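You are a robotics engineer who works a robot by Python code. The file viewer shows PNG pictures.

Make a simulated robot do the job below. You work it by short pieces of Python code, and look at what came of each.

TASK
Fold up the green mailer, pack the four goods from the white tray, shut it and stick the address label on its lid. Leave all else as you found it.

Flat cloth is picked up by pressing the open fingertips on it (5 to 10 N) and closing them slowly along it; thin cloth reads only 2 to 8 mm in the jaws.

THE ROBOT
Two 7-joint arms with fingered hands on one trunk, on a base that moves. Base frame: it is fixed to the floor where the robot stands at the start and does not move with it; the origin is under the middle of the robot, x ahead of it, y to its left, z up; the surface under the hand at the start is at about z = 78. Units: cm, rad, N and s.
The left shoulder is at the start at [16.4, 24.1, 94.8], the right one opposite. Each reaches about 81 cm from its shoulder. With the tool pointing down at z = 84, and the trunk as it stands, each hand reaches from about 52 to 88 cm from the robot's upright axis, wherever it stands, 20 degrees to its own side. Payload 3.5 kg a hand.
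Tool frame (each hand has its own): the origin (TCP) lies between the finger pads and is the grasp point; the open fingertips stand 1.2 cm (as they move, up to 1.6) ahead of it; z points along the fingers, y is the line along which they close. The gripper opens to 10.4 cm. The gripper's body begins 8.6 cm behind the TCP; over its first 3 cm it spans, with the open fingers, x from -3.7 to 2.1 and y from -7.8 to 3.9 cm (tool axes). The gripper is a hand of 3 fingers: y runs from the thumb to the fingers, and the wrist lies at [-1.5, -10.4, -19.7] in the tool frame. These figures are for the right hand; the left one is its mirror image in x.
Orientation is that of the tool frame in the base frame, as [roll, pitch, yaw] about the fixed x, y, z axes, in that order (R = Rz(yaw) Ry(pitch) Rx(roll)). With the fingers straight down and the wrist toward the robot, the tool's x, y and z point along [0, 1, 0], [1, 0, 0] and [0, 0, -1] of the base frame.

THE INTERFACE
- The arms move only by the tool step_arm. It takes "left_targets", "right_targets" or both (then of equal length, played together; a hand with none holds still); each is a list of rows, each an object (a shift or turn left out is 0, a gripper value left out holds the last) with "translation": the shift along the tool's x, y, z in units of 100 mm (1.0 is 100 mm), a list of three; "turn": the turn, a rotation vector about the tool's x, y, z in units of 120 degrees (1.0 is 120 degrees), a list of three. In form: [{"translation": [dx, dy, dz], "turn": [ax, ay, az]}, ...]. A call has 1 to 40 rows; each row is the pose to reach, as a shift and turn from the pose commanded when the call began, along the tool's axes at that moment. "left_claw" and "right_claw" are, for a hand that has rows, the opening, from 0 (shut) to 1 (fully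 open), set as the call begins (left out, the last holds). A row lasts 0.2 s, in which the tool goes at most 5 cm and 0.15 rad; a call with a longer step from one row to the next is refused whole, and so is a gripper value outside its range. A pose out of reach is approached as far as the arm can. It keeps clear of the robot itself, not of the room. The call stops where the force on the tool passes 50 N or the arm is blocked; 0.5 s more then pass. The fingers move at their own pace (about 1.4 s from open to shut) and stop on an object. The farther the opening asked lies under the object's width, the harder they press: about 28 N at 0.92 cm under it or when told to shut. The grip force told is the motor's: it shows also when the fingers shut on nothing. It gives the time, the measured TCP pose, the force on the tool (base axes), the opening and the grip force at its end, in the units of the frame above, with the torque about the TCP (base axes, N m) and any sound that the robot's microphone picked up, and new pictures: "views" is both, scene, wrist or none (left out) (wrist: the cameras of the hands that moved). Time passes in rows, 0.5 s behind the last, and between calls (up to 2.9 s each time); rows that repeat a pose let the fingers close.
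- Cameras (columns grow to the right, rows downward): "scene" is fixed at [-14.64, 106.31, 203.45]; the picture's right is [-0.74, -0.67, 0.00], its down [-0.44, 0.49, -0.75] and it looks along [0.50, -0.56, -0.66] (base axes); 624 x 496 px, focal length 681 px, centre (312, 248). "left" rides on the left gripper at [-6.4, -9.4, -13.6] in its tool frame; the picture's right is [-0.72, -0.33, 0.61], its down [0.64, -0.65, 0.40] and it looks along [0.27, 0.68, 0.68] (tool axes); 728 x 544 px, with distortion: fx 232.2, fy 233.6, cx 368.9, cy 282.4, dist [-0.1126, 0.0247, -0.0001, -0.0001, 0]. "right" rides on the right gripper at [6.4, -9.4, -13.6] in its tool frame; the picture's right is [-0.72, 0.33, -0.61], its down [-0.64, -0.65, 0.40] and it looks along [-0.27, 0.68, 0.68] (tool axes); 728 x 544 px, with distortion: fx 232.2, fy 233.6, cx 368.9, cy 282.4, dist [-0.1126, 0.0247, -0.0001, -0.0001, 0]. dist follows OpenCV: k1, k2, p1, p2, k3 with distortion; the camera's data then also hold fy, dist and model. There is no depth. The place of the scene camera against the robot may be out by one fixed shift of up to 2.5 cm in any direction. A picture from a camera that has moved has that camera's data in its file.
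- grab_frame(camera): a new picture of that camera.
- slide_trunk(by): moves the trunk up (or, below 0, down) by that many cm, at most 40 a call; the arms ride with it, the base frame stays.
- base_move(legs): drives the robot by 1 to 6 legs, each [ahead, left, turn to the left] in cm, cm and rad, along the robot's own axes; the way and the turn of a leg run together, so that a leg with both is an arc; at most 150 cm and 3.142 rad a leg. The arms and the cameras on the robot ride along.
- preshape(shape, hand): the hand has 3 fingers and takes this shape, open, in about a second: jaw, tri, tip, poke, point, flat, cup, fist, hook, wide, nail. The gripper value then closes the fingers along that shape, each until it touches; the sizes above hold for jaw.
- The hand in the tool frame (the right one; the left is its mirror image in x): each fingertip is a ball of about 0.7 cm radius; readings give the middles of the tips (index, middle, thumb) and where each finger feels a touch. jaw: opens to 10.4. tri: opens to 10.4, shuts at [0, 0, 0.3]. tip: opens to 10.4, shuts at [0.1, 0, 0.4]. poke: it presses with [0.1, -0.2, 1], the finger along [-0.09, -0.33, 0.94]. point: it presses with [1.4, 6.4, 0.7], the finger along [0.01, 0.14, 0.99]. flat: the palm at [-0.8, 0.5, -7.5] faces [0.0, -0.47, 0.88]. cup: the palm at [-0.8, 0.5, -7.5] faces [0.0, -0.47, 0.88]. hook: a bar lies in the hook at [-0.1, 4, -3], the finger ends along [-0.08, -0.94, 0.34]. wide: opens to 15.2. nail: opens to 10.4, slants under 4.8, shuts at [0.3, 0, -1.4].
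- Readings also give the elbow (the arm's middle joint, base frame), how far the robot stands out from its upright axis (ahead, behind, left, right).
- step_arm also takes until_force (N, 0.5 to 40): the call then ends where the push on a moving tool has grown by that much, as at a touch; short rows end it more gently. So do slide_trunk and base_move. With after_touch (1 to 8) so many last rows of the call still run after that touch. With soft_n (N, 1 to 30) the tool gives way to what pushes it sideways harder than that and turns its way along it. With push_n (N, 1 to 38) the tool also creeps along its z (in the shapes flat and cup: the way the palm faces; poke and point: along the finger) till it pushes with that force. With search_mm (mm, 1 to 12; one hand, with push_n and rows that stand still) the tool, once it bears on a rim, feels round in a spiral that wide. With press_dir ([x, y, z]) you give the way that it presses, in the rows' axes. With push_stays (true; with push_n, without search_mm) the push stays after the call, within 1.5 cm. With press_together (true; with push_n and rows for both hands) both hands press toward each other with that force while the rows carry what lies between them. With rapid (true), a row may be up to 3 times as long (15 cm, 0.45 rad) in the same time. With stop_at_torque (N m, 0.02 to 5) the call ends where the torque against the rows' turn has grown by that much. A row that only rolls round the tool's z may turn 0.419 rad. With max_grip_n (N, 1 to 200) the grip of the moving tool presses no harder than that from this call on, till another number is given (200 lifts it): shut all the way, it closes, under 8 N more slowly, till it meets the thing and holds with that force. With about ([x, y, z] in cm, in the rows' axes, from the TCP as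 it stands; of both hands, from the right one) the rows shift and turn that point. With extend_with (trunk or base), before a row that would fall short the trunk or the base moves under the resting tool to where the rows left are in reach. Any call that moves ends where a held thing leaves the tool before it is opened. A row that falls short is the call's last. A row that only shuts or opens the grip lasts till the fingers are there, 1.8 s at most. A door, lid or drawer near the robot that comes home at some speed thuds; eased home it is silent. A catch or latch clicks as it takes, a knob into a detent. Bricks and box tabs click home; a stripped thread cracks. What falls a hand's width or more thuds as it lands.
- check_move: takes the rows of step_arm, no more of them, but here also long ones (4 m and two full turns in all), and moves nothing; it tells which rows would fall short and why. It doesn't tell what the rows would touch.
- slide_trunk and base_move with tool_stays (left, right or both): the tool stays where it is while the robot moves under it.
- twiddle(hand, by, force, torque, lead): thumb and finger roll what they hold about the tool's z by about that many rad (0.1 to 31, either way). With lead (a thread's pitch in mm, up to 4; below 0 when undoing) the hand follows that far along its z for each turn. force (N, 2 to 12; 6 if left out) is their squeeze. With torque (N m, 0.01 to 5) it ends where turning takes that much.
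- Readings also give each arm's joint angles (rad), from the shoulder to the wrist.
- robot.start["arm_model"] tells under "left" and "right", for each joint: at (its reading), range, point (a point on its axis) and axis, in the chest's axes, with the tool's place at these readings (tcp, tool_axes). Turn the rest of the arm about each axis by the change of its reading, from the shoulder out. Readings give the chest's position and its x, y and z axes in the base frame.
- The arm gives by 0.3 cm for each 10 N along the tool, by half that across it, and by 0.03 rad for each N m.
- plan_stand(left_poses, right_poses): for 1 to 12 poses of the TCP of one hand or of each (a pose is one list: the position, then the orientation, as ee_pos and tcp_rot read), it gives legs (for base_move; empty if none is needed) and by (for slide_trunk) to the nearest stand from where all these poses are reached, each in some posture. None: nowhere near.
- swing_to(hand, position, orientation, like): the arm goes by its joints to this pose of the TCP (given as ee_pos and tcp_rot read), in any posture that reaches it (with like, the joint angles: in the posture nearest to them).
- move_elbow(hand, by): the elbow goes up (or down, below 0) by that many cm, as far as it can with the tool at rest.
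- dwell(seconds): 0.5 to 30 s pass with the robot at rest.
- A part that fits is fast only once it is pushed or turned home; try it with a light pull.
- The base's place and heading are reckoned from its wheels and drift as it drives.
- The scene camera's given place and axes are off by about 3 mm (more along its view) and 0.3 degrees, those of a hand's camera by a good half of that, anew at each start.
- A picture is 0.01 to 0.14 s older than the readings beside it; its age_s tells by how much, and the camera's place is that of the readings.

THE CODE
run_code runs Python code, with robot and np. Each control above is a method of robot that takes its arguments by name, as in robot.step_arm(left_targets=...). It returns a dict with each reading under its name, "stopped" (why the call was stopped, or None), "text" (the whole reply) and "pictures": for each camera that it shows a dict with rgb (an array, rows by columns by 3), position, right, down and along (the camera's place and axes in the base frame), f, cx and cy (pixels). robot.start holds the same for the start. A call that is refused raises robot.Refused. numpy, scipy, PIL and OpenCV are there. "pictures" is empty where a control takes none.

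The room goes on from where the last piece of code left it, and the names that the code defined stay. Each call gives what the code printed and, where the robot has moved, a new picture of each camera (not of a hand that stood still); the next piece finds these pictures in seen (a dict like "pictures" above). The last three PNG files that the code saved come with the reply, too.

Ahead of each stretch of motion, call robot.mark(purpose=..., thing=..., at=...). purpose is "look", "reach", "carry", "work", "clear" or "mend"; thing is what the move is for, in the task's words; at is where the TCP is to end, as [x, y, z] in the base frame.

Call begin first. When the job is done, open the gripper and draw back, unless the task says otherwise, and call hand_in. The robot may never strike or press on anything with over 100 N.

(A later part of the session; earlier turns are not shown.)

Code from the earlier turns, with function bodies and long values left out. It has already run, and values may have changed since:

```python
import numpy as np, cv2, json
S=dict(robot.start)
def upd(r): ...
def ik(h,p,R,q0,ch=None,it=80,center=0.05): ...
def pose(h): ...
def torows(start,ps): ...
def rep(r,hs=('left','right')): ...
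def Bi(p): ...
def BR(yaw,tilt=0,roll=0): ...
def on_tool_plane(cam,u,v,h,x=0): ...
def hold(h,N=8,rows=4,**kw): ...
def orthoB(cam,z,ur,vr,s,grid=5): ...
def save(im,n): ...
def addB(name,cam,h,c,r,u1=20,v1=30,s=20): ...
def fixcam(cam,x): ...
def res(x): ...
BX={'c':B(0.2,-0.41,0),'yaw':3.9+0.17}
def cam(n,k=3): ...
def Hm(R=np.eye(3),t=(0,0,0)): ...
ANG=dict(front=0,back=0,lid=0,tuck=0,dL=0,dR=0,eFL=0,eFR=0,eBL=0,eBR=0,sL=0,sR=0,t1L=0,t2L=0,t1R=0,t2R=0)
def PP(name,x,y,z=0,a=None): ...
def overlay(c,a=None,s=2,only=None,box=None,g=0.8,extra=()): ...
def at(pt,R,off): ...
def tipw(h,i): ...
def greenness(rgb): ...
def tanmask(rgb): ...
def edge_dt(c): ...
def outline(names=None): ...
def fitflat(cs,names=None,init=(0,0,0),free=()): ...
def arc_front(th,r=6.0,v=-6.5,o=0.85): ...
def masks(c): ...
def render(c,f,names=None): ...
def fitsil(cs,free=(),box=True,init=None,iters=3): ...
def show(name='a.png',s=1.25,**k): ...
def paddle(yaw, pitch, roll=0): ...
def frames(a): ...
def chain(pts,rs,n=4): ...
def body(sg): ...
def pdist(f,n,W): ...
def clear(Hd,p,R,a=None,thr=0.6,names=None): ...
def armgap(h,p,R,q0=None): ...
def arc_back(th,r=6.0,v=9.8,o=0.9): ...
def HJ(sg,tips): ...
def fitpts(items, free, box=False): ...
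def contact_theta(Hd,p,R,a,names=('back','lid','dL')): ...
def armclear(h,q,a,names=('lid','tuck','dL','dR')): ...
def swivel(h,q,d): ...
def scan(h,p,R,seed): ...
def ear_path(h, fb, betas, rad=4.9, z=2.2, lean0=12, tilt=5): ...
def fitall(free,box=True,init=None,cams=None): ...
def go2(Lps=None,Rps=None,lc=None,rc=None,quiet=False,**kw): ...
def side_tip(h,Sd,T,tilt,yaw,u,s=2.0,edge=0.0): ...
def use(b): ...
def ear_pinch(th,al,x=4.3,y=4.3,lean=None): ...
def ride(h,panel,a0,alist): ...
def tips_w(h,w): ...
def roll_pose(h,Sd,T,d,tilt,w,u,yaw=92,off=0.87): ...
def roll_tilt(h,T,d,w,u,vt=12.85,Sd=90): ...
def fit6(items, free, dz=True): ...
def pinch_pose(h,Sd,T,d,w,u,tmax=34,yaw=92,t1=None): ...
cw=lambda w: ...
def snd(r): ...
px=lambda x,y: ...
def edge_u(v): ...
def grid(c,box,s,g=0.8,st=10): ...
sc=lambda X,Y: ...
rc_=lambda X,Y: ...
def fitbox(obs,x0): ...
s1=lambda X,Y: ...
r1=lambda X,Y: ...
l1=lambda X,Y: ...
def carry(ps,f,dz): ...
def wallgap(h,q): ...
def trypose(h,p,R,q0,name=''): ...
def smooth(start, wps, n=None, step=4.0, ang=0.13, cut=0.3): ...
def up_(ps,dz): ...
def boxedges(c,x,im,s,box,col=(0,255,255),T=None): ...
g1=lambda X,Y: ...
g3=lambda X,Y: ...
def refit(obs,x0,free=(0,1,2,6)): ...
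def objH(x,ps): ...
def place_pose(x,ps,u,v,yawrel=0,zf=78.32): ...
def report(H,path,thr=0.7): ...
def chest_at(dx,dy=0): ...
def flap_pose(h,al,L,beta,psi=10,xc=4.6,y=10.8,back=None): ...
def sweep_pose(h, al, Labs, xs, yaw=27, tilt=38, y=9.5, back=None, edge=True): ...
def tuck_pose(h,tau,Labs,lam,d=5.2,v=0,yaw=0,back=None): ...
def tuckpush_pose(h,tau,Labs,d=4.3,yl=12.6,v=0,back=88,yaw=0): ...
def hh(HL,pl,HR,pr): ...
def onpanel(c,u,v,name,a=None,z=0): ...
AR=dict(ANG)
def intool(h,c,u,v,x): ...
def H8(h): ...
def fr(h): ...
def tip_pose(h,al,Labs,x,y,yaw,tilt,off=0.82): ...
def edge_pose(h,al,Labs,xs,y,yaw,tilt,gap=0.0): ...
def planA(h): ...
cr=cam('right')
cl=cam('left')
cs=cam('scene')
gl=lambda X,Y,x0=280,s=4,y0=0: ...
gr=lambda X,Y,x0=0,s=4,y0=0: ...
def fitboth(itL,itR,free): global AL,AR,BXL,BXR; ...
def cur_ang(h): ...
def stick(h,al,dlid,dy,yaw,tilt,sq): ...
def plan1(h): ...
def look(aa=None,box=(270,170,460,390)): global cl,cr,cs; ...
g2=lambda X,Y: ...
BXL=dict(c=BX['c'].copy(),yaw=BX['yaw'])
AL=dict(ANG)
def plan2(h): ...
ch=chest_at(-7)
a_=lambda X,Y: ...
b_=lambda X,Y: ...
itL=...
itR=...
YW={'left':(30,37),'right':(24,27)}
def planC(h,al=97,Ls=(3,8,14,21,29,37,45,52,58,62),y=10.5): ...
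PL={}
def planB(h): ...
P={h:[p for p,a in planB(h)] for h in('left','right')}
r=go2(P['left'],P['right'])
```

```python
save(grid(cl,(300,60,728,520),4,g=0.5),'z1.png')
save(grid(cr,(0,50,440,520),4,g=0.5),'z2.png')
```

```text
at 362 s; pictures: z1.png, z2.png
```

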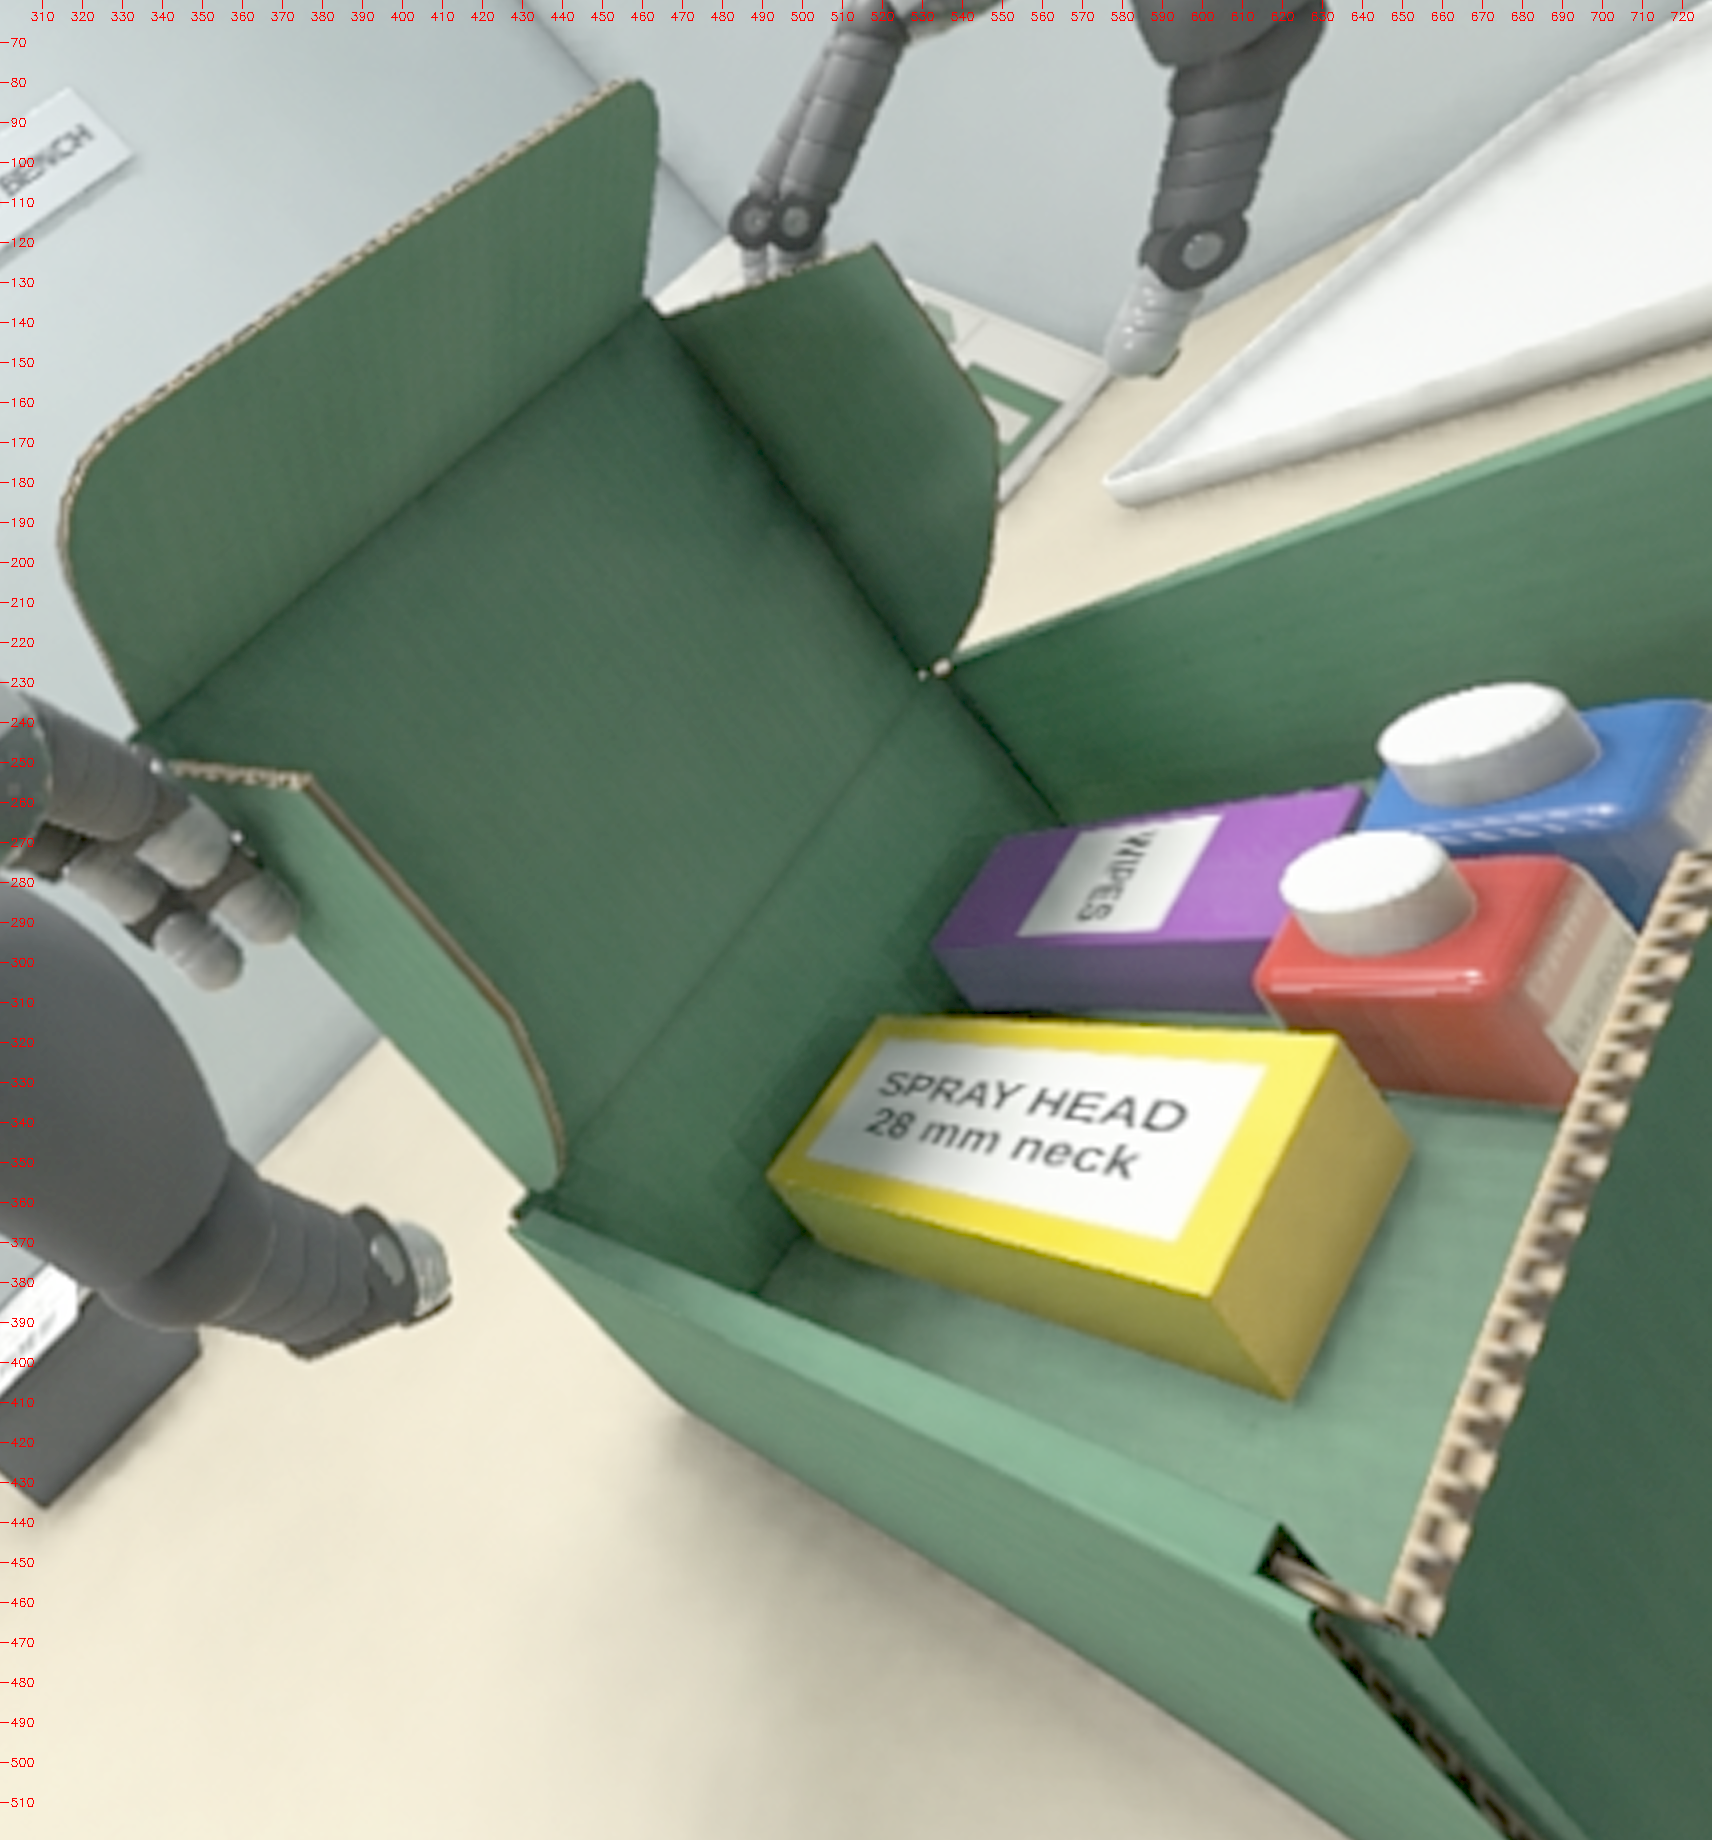

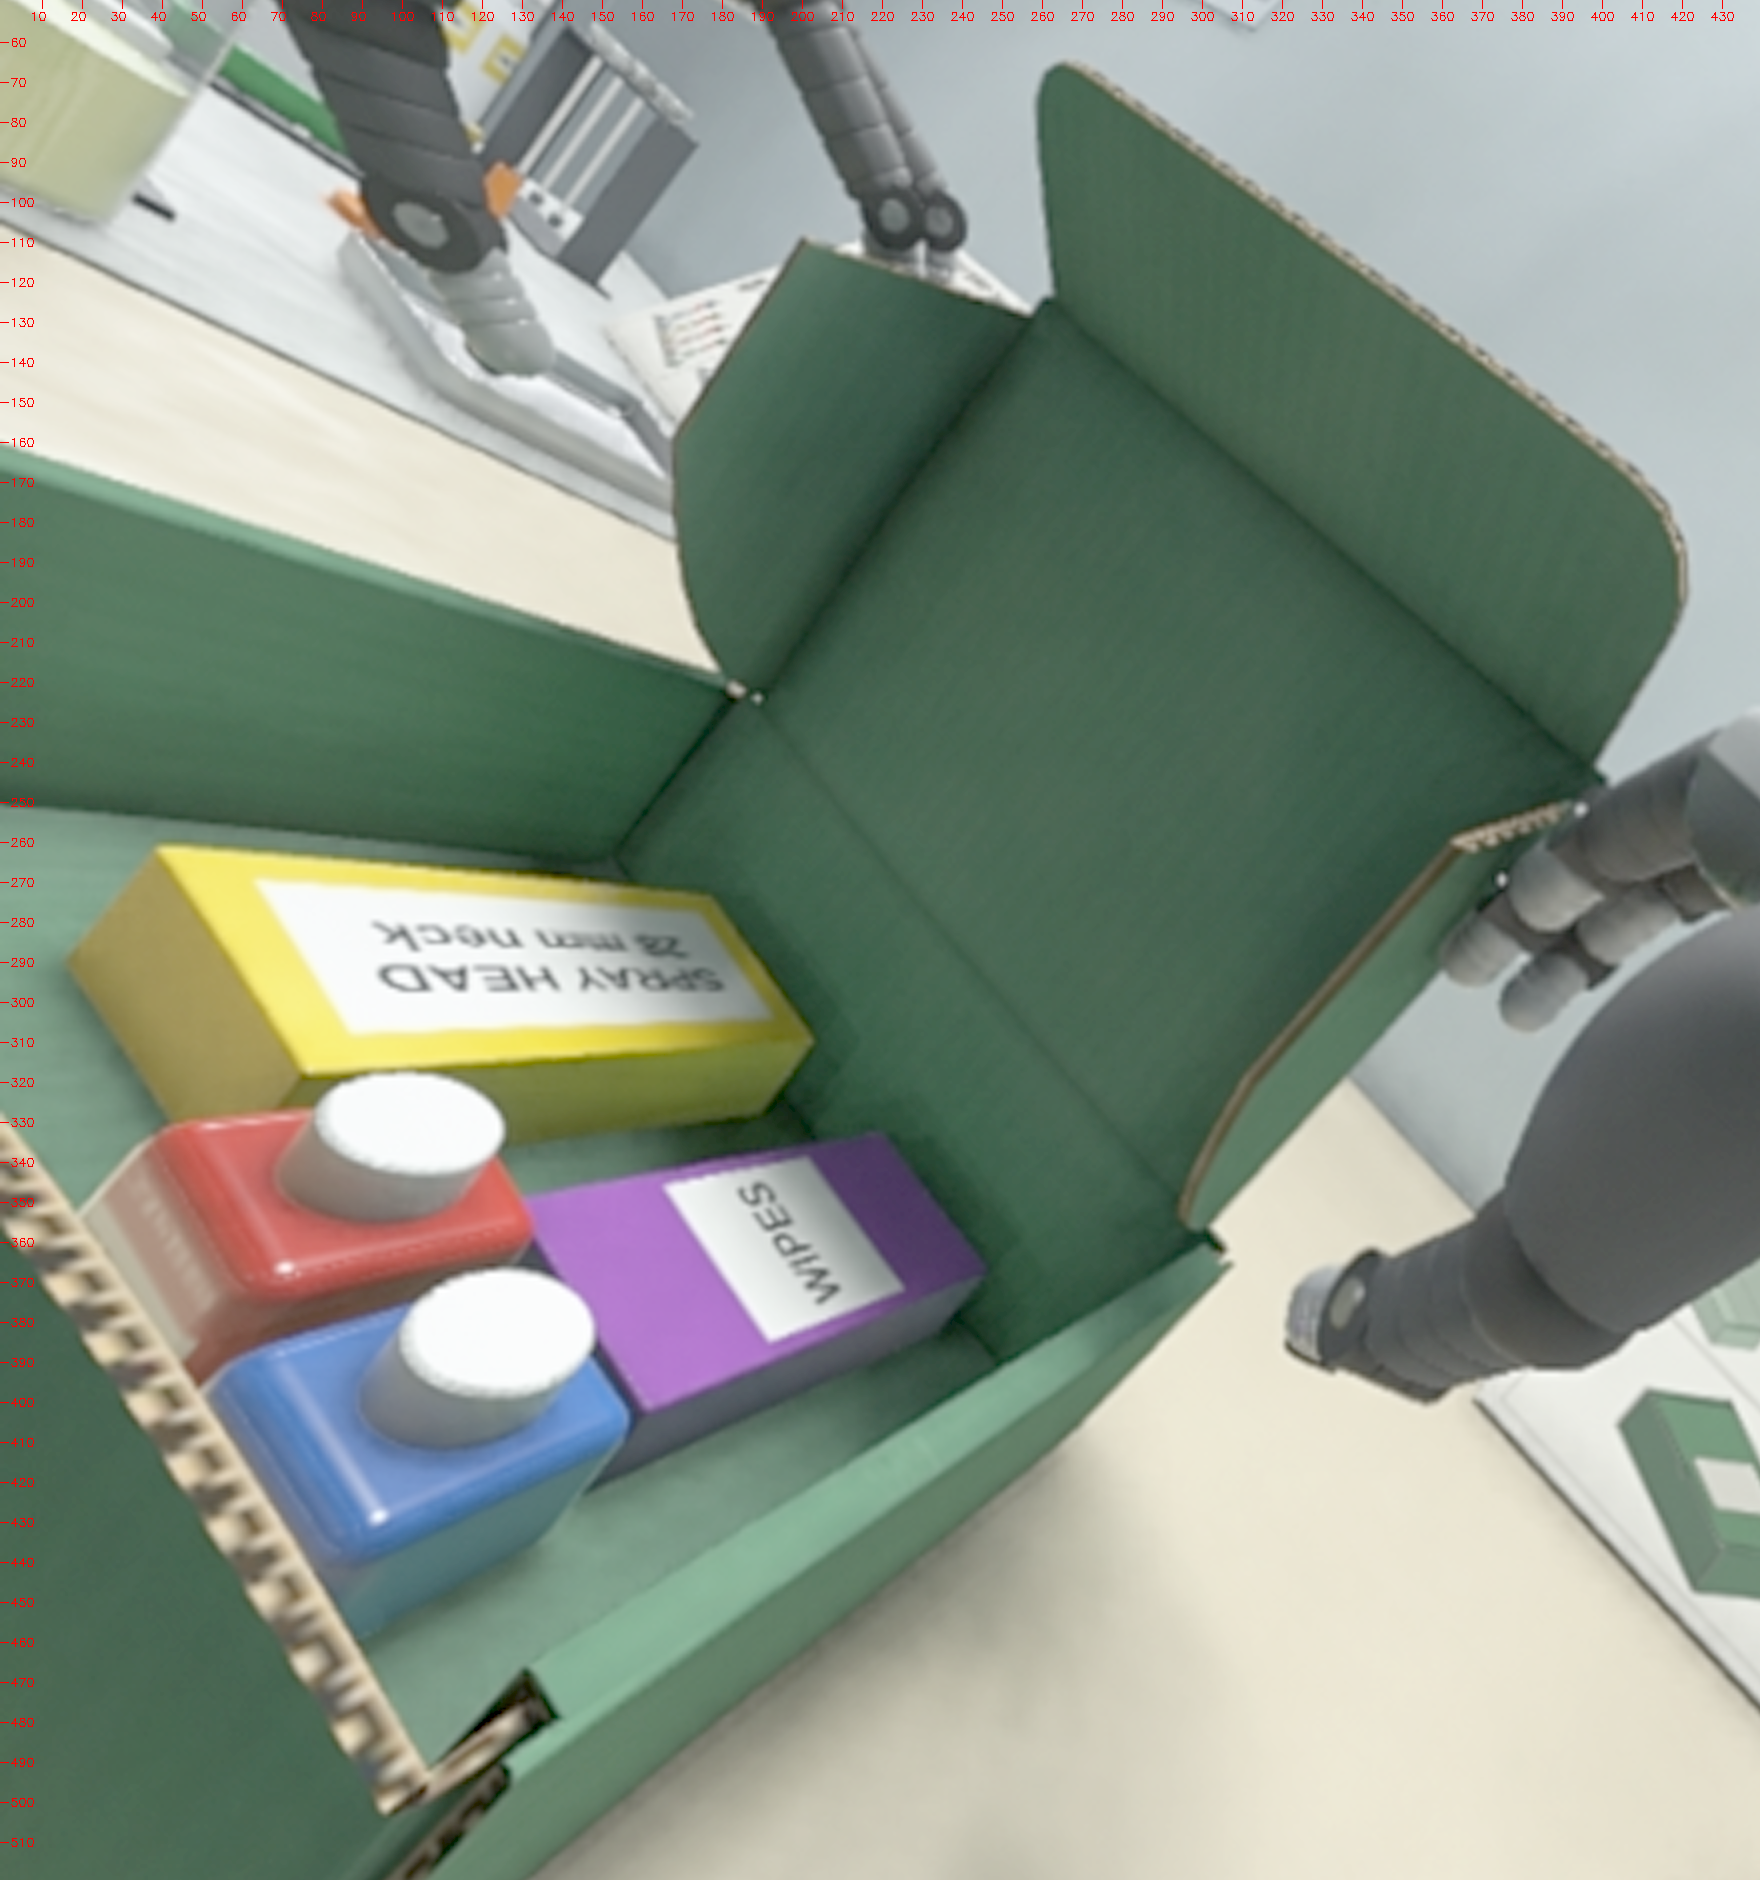

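```python
a_=lambda X,Y:gl(X,Y,300,4,60);b_=lambda X,Y:gr(X,Y,0,4,50)
print(PP('front',7.25,11.7)-PP('front',7.25,-11.7), Bi(PP('t1L',0.3,7.6)),Bi(PP('t1R',0.3,7.6)))
sF=1 if Bi(PP('front',7.25,11.7))[1]>0 else -1
itL=[(cl,'dL',(6.4,-12.5,0.0),a_(303,780)),(cl,'dL',(6.4,-6.7,0.0),a_(510,1015)),(cl,'lid',(15.4,10.9,0.0),a_(130,738)),(cl,'lid',(15.4,-10.9,0.1),a_(648,298)),(cl,'dR',(6.4,12.5,0.0),a_(873,246)),(cl,'dR',(6.4,6.7,0.0),a_(995,430)),(cl,'lid',(0,-10.9,0.1),a_(922,675)),(cl,'base',(8.0,11.99,-0.15),a_(682,1405)),(cl,'front',(7.25,11.7*sF,0),a_(1415,1628))]
itR=[(cr,'dR',(6.4,12.5,0.0),b_(1458,843)),(cr,'dR',(6.4,6.7,0.0),b_(1250,1078)),(cr,'lid',(15.4,-10.9,0.0),b_(1606,778)),(cr,'lid',(15.4,10.9,0.1),b_(1046,298)),(cr,'dL',(6.4,-12.5,0.0),b_(804,241)),(cr,'dL',(6.4,-6.7,0.0),b_(674,440)),(cr,'lid',(0,10.9,0.1),b_(757,697)),(cr,'base',(8.0,-11.99,-0.15),b_(1080,1425)),(cr,'front',(7.25,-11.7*sF,0),b_(403,1800))]
fitboth(itL,itR,['lid','dL','dR','back','front'])
for h in('left','right'):
    fr(h);p,R=pose(h);t=S[h+'_touch'][0];w=p+R@np.array(t);F=frames(AL if h=='left' else AR)['dL' if h=='left' else 'dR']
    print(h,'tcp',Bi(p).round(2),'touch',Bi(w).round(2),'on flap',(np.linalg.inv(F)@np.r_[w,1]).round(2),'tip',Bi(tipw(h,0)).round(2))
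```

```text
[  3.75 -23.1    0.  ] [-7.6  11.7   7.31] [  7.6  -11.7    7.31]
{'lid': np.float64(9.3), 'dL': np.float64(93.0), 'dR': np.float64(93.0), 'back': np.float64(84.2), 'front': np.float64(85.5)} [46.35  7.76 78.35] 9.9 rms 0.6
[ 0.2 -0.2 -0.2  0.3 -0.9  0.9  0.5 -0.4 -0.4 -0.5  0.   0.1  0.2  1.4  0.5 -1.   0.1 -0.1  0.1]
{'lid': np.float64(0.5), 'dL': np.float64(93.0), 'dR': np.float64(91.6), 'back': np.float64(92.6), 'front': np.float64(78.5)} [47.33  7.78 78.14] 10.4 rms 0.7
[-0.3  0.3 -0.4  0.4 -0.   0.8  0.2 -0.9  1.1 -1.1  0.1 -0.1  0.2  1.4 -0.8 -1.   0.   0.  -0.1]
left tcp [ 3.21 13.9  15.31] touch [ 6.27 11.15 17.42] on flap [  1.76 -10.34  -0.35   1.  ] tip [ 5.87 11.87 17.4 ]
right tcp [  1.83 -13.3   15.51] touch [  5.02 -10.77  17.61] on flap [ 2.03 10.5   0.08  1.  ] tip [  4.59 -11.43  17.81]
at 362 s; pictures: none, as the robot has not moved
```

```python
ANG.update(back=84.2,front=85.5);use(BXL)
s=fit6(itR,['lid','dL','dR']);print(s.fun.round(1));BXR=dict(c=BX['c'].copy(),yaw=BX['yaw']);AR=dict(ANG)
TT={};TF={}
for h in('left','right'):
    fr(h);A_=AL if h=='left' else AR;sd='dL' if h=='left' else 'dR'
    TT[h]=np.array(S[h+'_fingertips'][0]);TF[h]=(np.linalg.inv(frames(A_)[sd])@np.r_[tipw(h,0),1])[:3];print(h,TF[h].round(2),cur_ang(h))
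def low(h,L,al,dy,yaw,tilt):
    fr(h);A_=dict(AL if h=='left' else AR);sd='dL' if h=='left' else 'dR';sg=1 if h=='left' else -1
    A_[sd]=al;A_['lid']=L+90-A_['back']
    return at((frames(A_)[sd]@np.r_[TF[h]+[0,sg*dy,0],1])[:3],BR(-sg*yaw,tilt),TT[h]),A_
PL={}
for h in('left','right'):
    y0,t0=cur_ang(h);y0=abs(y0);A_=AL if h=='left' else AR;a0=A_['dL' if h=='left' else 'dR'];L0=A_['lid']+A_['back']-90
    ye=38 if h=='left' else 29
    PL[h]=[low(h,L0+dL_,a0+(100-a0)*min(1,0.5+i*0.5),0.2*min(1,dL_/25),y0+(ye-y0)*dL_/59,t0) for i,dL_ in enumerate((0.5,3,7,12,18,25,32,39,46,52,56.5,59))]
    H=H8(h)
    for ps,a in PL[h]: fr(h);print(' ',round(a['lid']),Bi(ps[0]).round(2),clear(H,*ps,a=a,thr=0.9))
print(robot.check_move(left_targets=torows(pose('left'),[p for p,a in PL['left']]),right_targets=torows(pose('right'),[p for p,a in PL['right']]))['text'])
```

```text
{'lid': np.float64(9.3), 'dL': np.float64(93.1), 'dR': np.float64(91.9)} [46.36  7.56 78.24] 10.6 rms 1.5
[-0.2  0.1 -0.   0.2  0.5  0.4  0.3 -1.7  0.9 -1.4  0.4 -0.   0.9  1.2 -5.3  2.5  0.6 -0.2 -0.2]
left [  2.12 -10.35  -1.08] (np.float64(-30.074370530018154), np.float64(38.99508661830441))
right [ 2.43 10.68 -0.59] (np.float64(24.27523039386744), np.float64(39.510748633922155))
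  10 [ 3.08 13.78 15.28] {'index/dL': 0.1}
  12 [ 2.61 13.66 15.11] {'index/dL': 0.1}
  16 [ 1.94 13.68 14.82] {'index/dL': 0.1}
  21 [ 1.15 13.71 14.38] {'index/dL': 0.1}
  27 [ 0.25 13.75 13.77] {'index/dL': 0.1}
  34 [-0.7  13.79 12.95] {'index/dL': 0.1}
  41 [-1.57 13.83 12.06] {'index/dL': 0.1}
  48 [-2.32 13.87 11.06] {'index/lid': 0.8, 'index/dL': 0.1}
  55 [-2.95 13.91  9.98] {'index/lid': 0.6, 'index/dL': 0.1}
  61 [-3.37 13.95  8.99] {'index/lid': 0.5, 'index/dL': 0.1}
  66 [-3.62 13.97  8.22] {'index/lid': 0.4, 'index/dL': 0.1}
  68 [-3.73 13.99  7.78] {'index/lid': 0.3, 'index/dL': 0.1}
  10 [  2.68 -13.11  15.38] {'index/dR': -0.3}
  12 [  2.21 -12.95  15.21] {'index/dR': -0.3}
  16 [  1.52 -12.96  14.9 ] {'index/dR': -0.3}
  21 [  0.69 -12.98  14.44] {'index/dR': -0.3}
  27 [ -0.24 -13.    13.79] {'index/dR': -0.3}
  34 [ -1.23 -13.03  12.92] {'index/dR': -0.3}
  41 [ -2.14 -13.06  11.99] {'index/dR': -0.3}
  48 [ -2.92 -13.08  10.94] {'index/lid': 0.7, 'index/dR': -0.3}
  55 [ -3.57 -13.11   9.81] {'index/lid': 0.3, 'index/dR': -0.3}
  61 [ -4.01 -13.13   8.78] {'index/lid': 0.1, 'index/dR': -0.3}
  66 [ -4.27 -13.15   7.98] {'index/lid': -0.0, 'index/dR': -0.3}
  68 [ -4.39 -13.16   7.53] {'index/lid': -0.0, 'index/dR': -0.3}
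every row is in reach
left fingertips at the last pose, as now bent (base frame): [[42.9, 18.6, 88.3], [43.7, 20.1, 88.4], [37.6, 22.2, 83.3]]
right fingertips at the last pose, as now bent (base frame): [[46.5, -3.6, 87.9], [47.6, -4.9, 88.0], [42.0, -8.1, 83.0]]
at 362 s; pictures: scene
```

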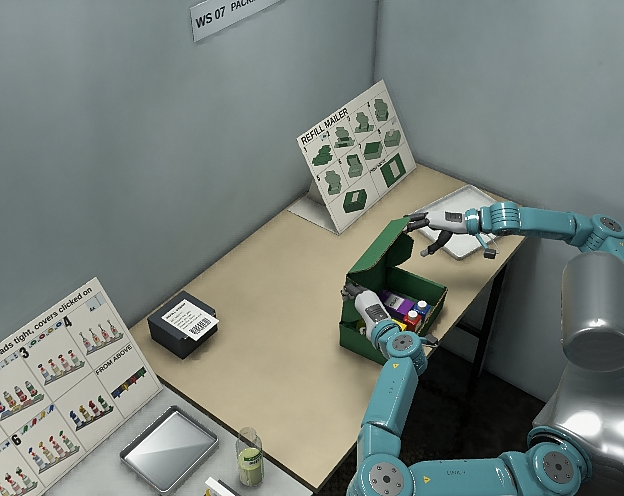

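```python
robot.mark(purpose='work',thing='lid of the mailer',at=PL['left'][-1][0][0].round(1).tolist())
r=go2([p for p,a in PL['left']],[p for p,a in PL['right']])
ANG.update(lid=68,dL=100,dR=100,tuck=54)
look()
```

```text
t 364.6 stopped: None
  left [40.13, 20.89, 86.1] rot [2.462, -0.006, 1.075] F [-0.8, 0.1, 0.4] T [0.0, 0.04, 0.0] op 6.82 grip 0.1 elb [13.0, 57.96, 96.58]
     tips [[-0.54, 4.1, 0.41], [1.11, 3.93, 0.38], [0.0, -4.15, 0.36]] q [2.082, 1.138, -1.717, 2.45, 0.26, -0.829, 1.428]
  right [44.29, -6.28, 85.77] rot [2.462, 0.008, 2.265] F [-0.4, 0.5, 0.3] T [-0.02, -0.01, 0.01] op 6.74 grip 0.0 elb [12.03, -42.1, 90.59]
     tips [[0.57, 4.0, 0.32], [-1.08, 3.97, 0.39], [0.05, -4.08, 0.34]] q [1.571, 1.105, -1.129, 2.161, -2.33, 0.508, -2.485]
   left joints allow a turn about the tool's z of : [0.873, -1.745]
   right joints allow a turn about the tool's z of : [6.283, -0.175]
at 365 s; pictures: scene, right, left, lr.png, s_box.png
```

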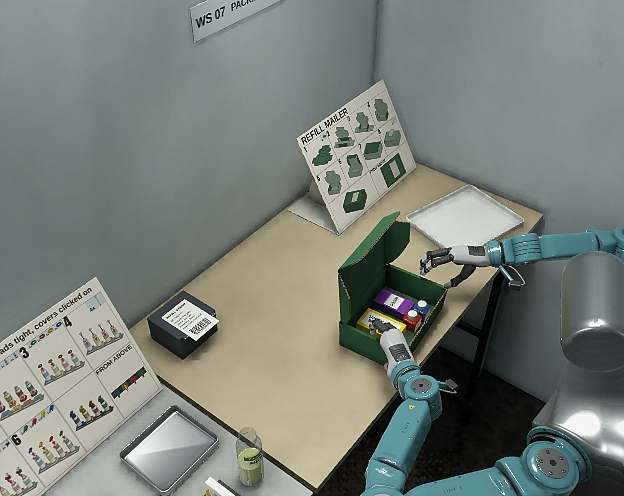

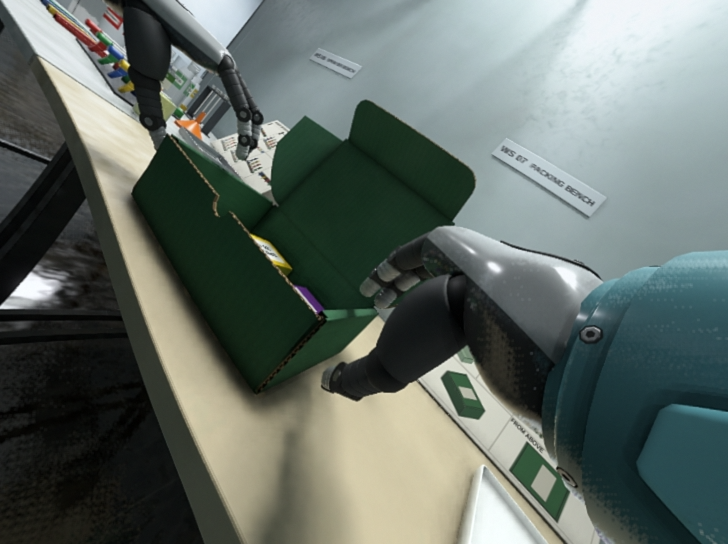

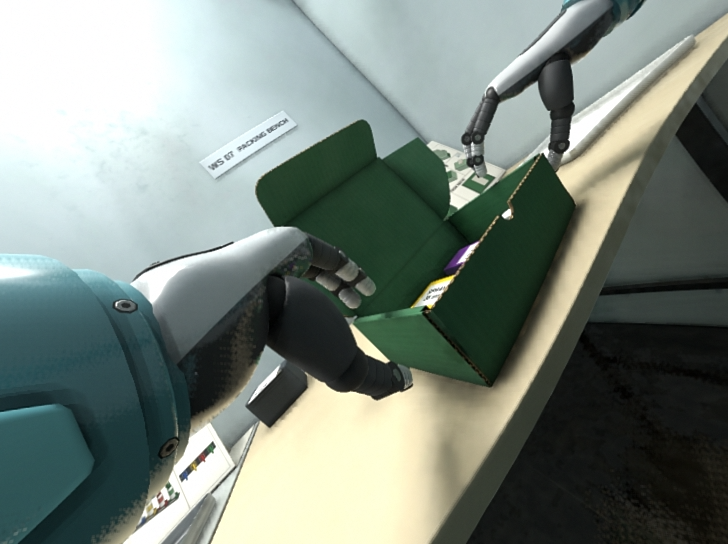

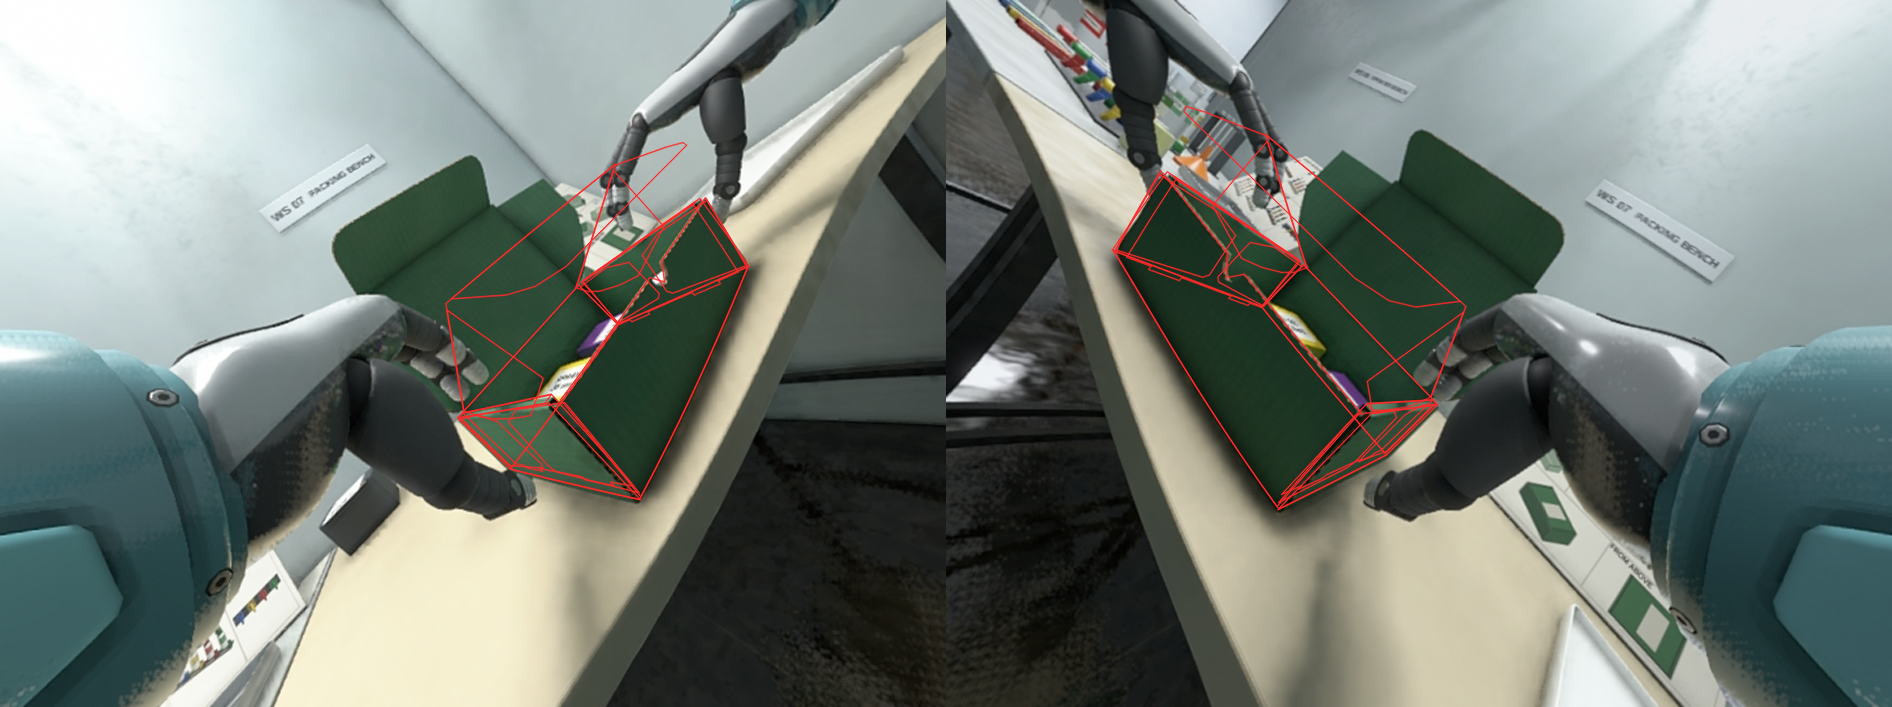

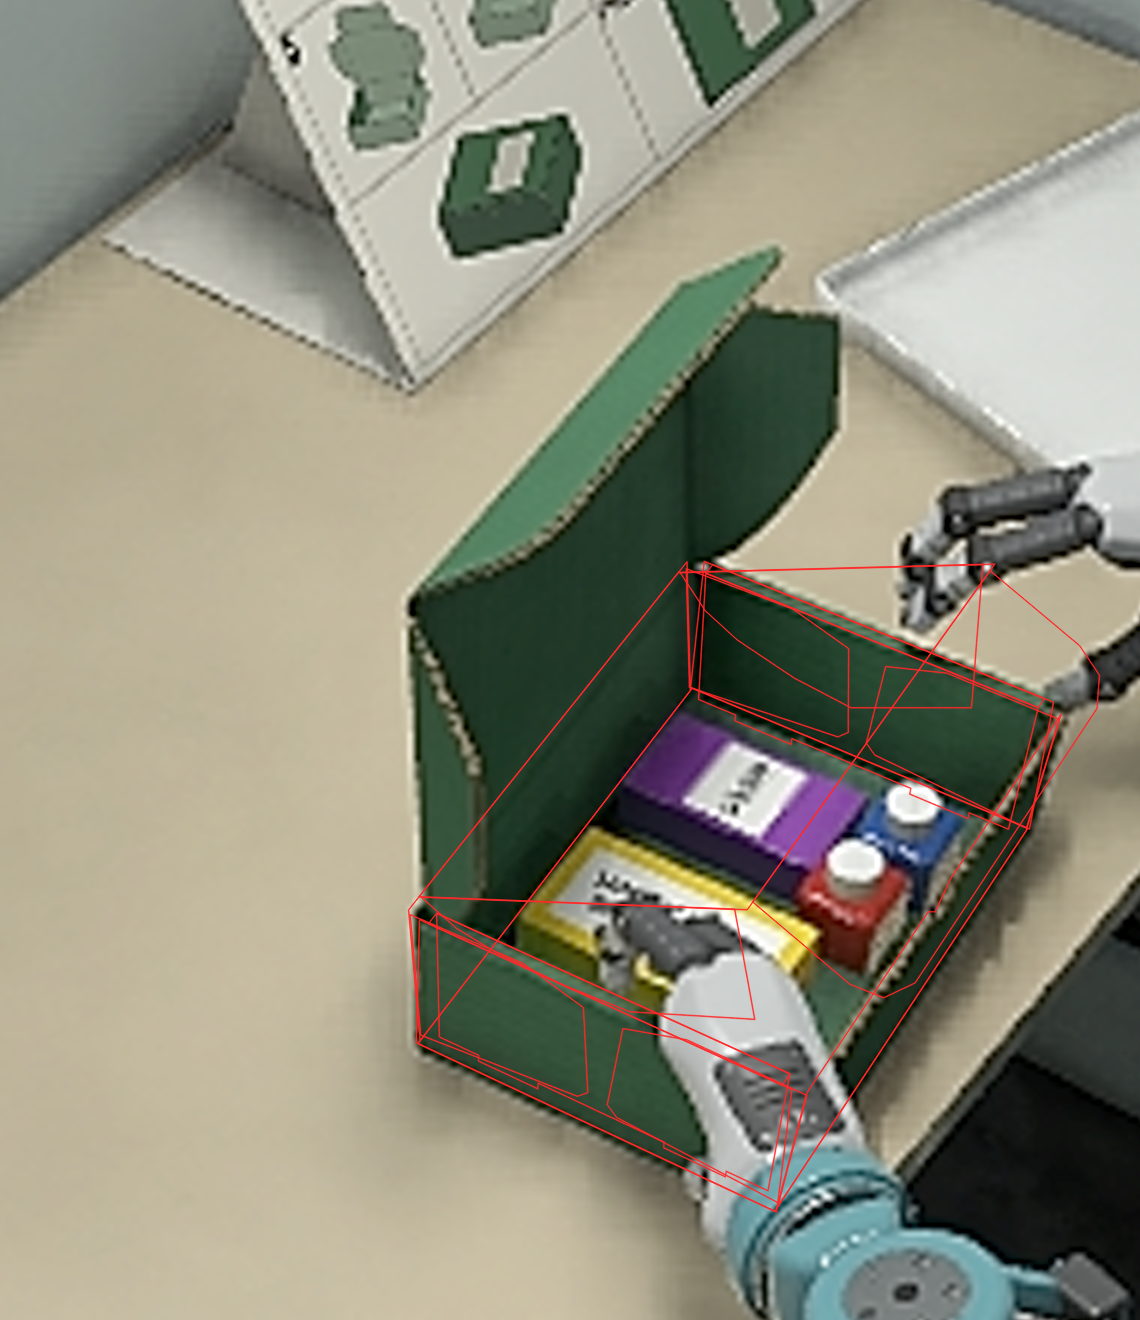

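```python
save(np.hstack([grid(cl,(240,100,600,400),2.7,g=0.55),grid(cr,(120,80,490,380),2.7,g=0.55)]),'z1.png')
save(grid(cs,(325,200,455,370),10,st=5,g=0.6),'z2.png')
```

```text
at 365 s; pictures: z1.png, z2.png
```

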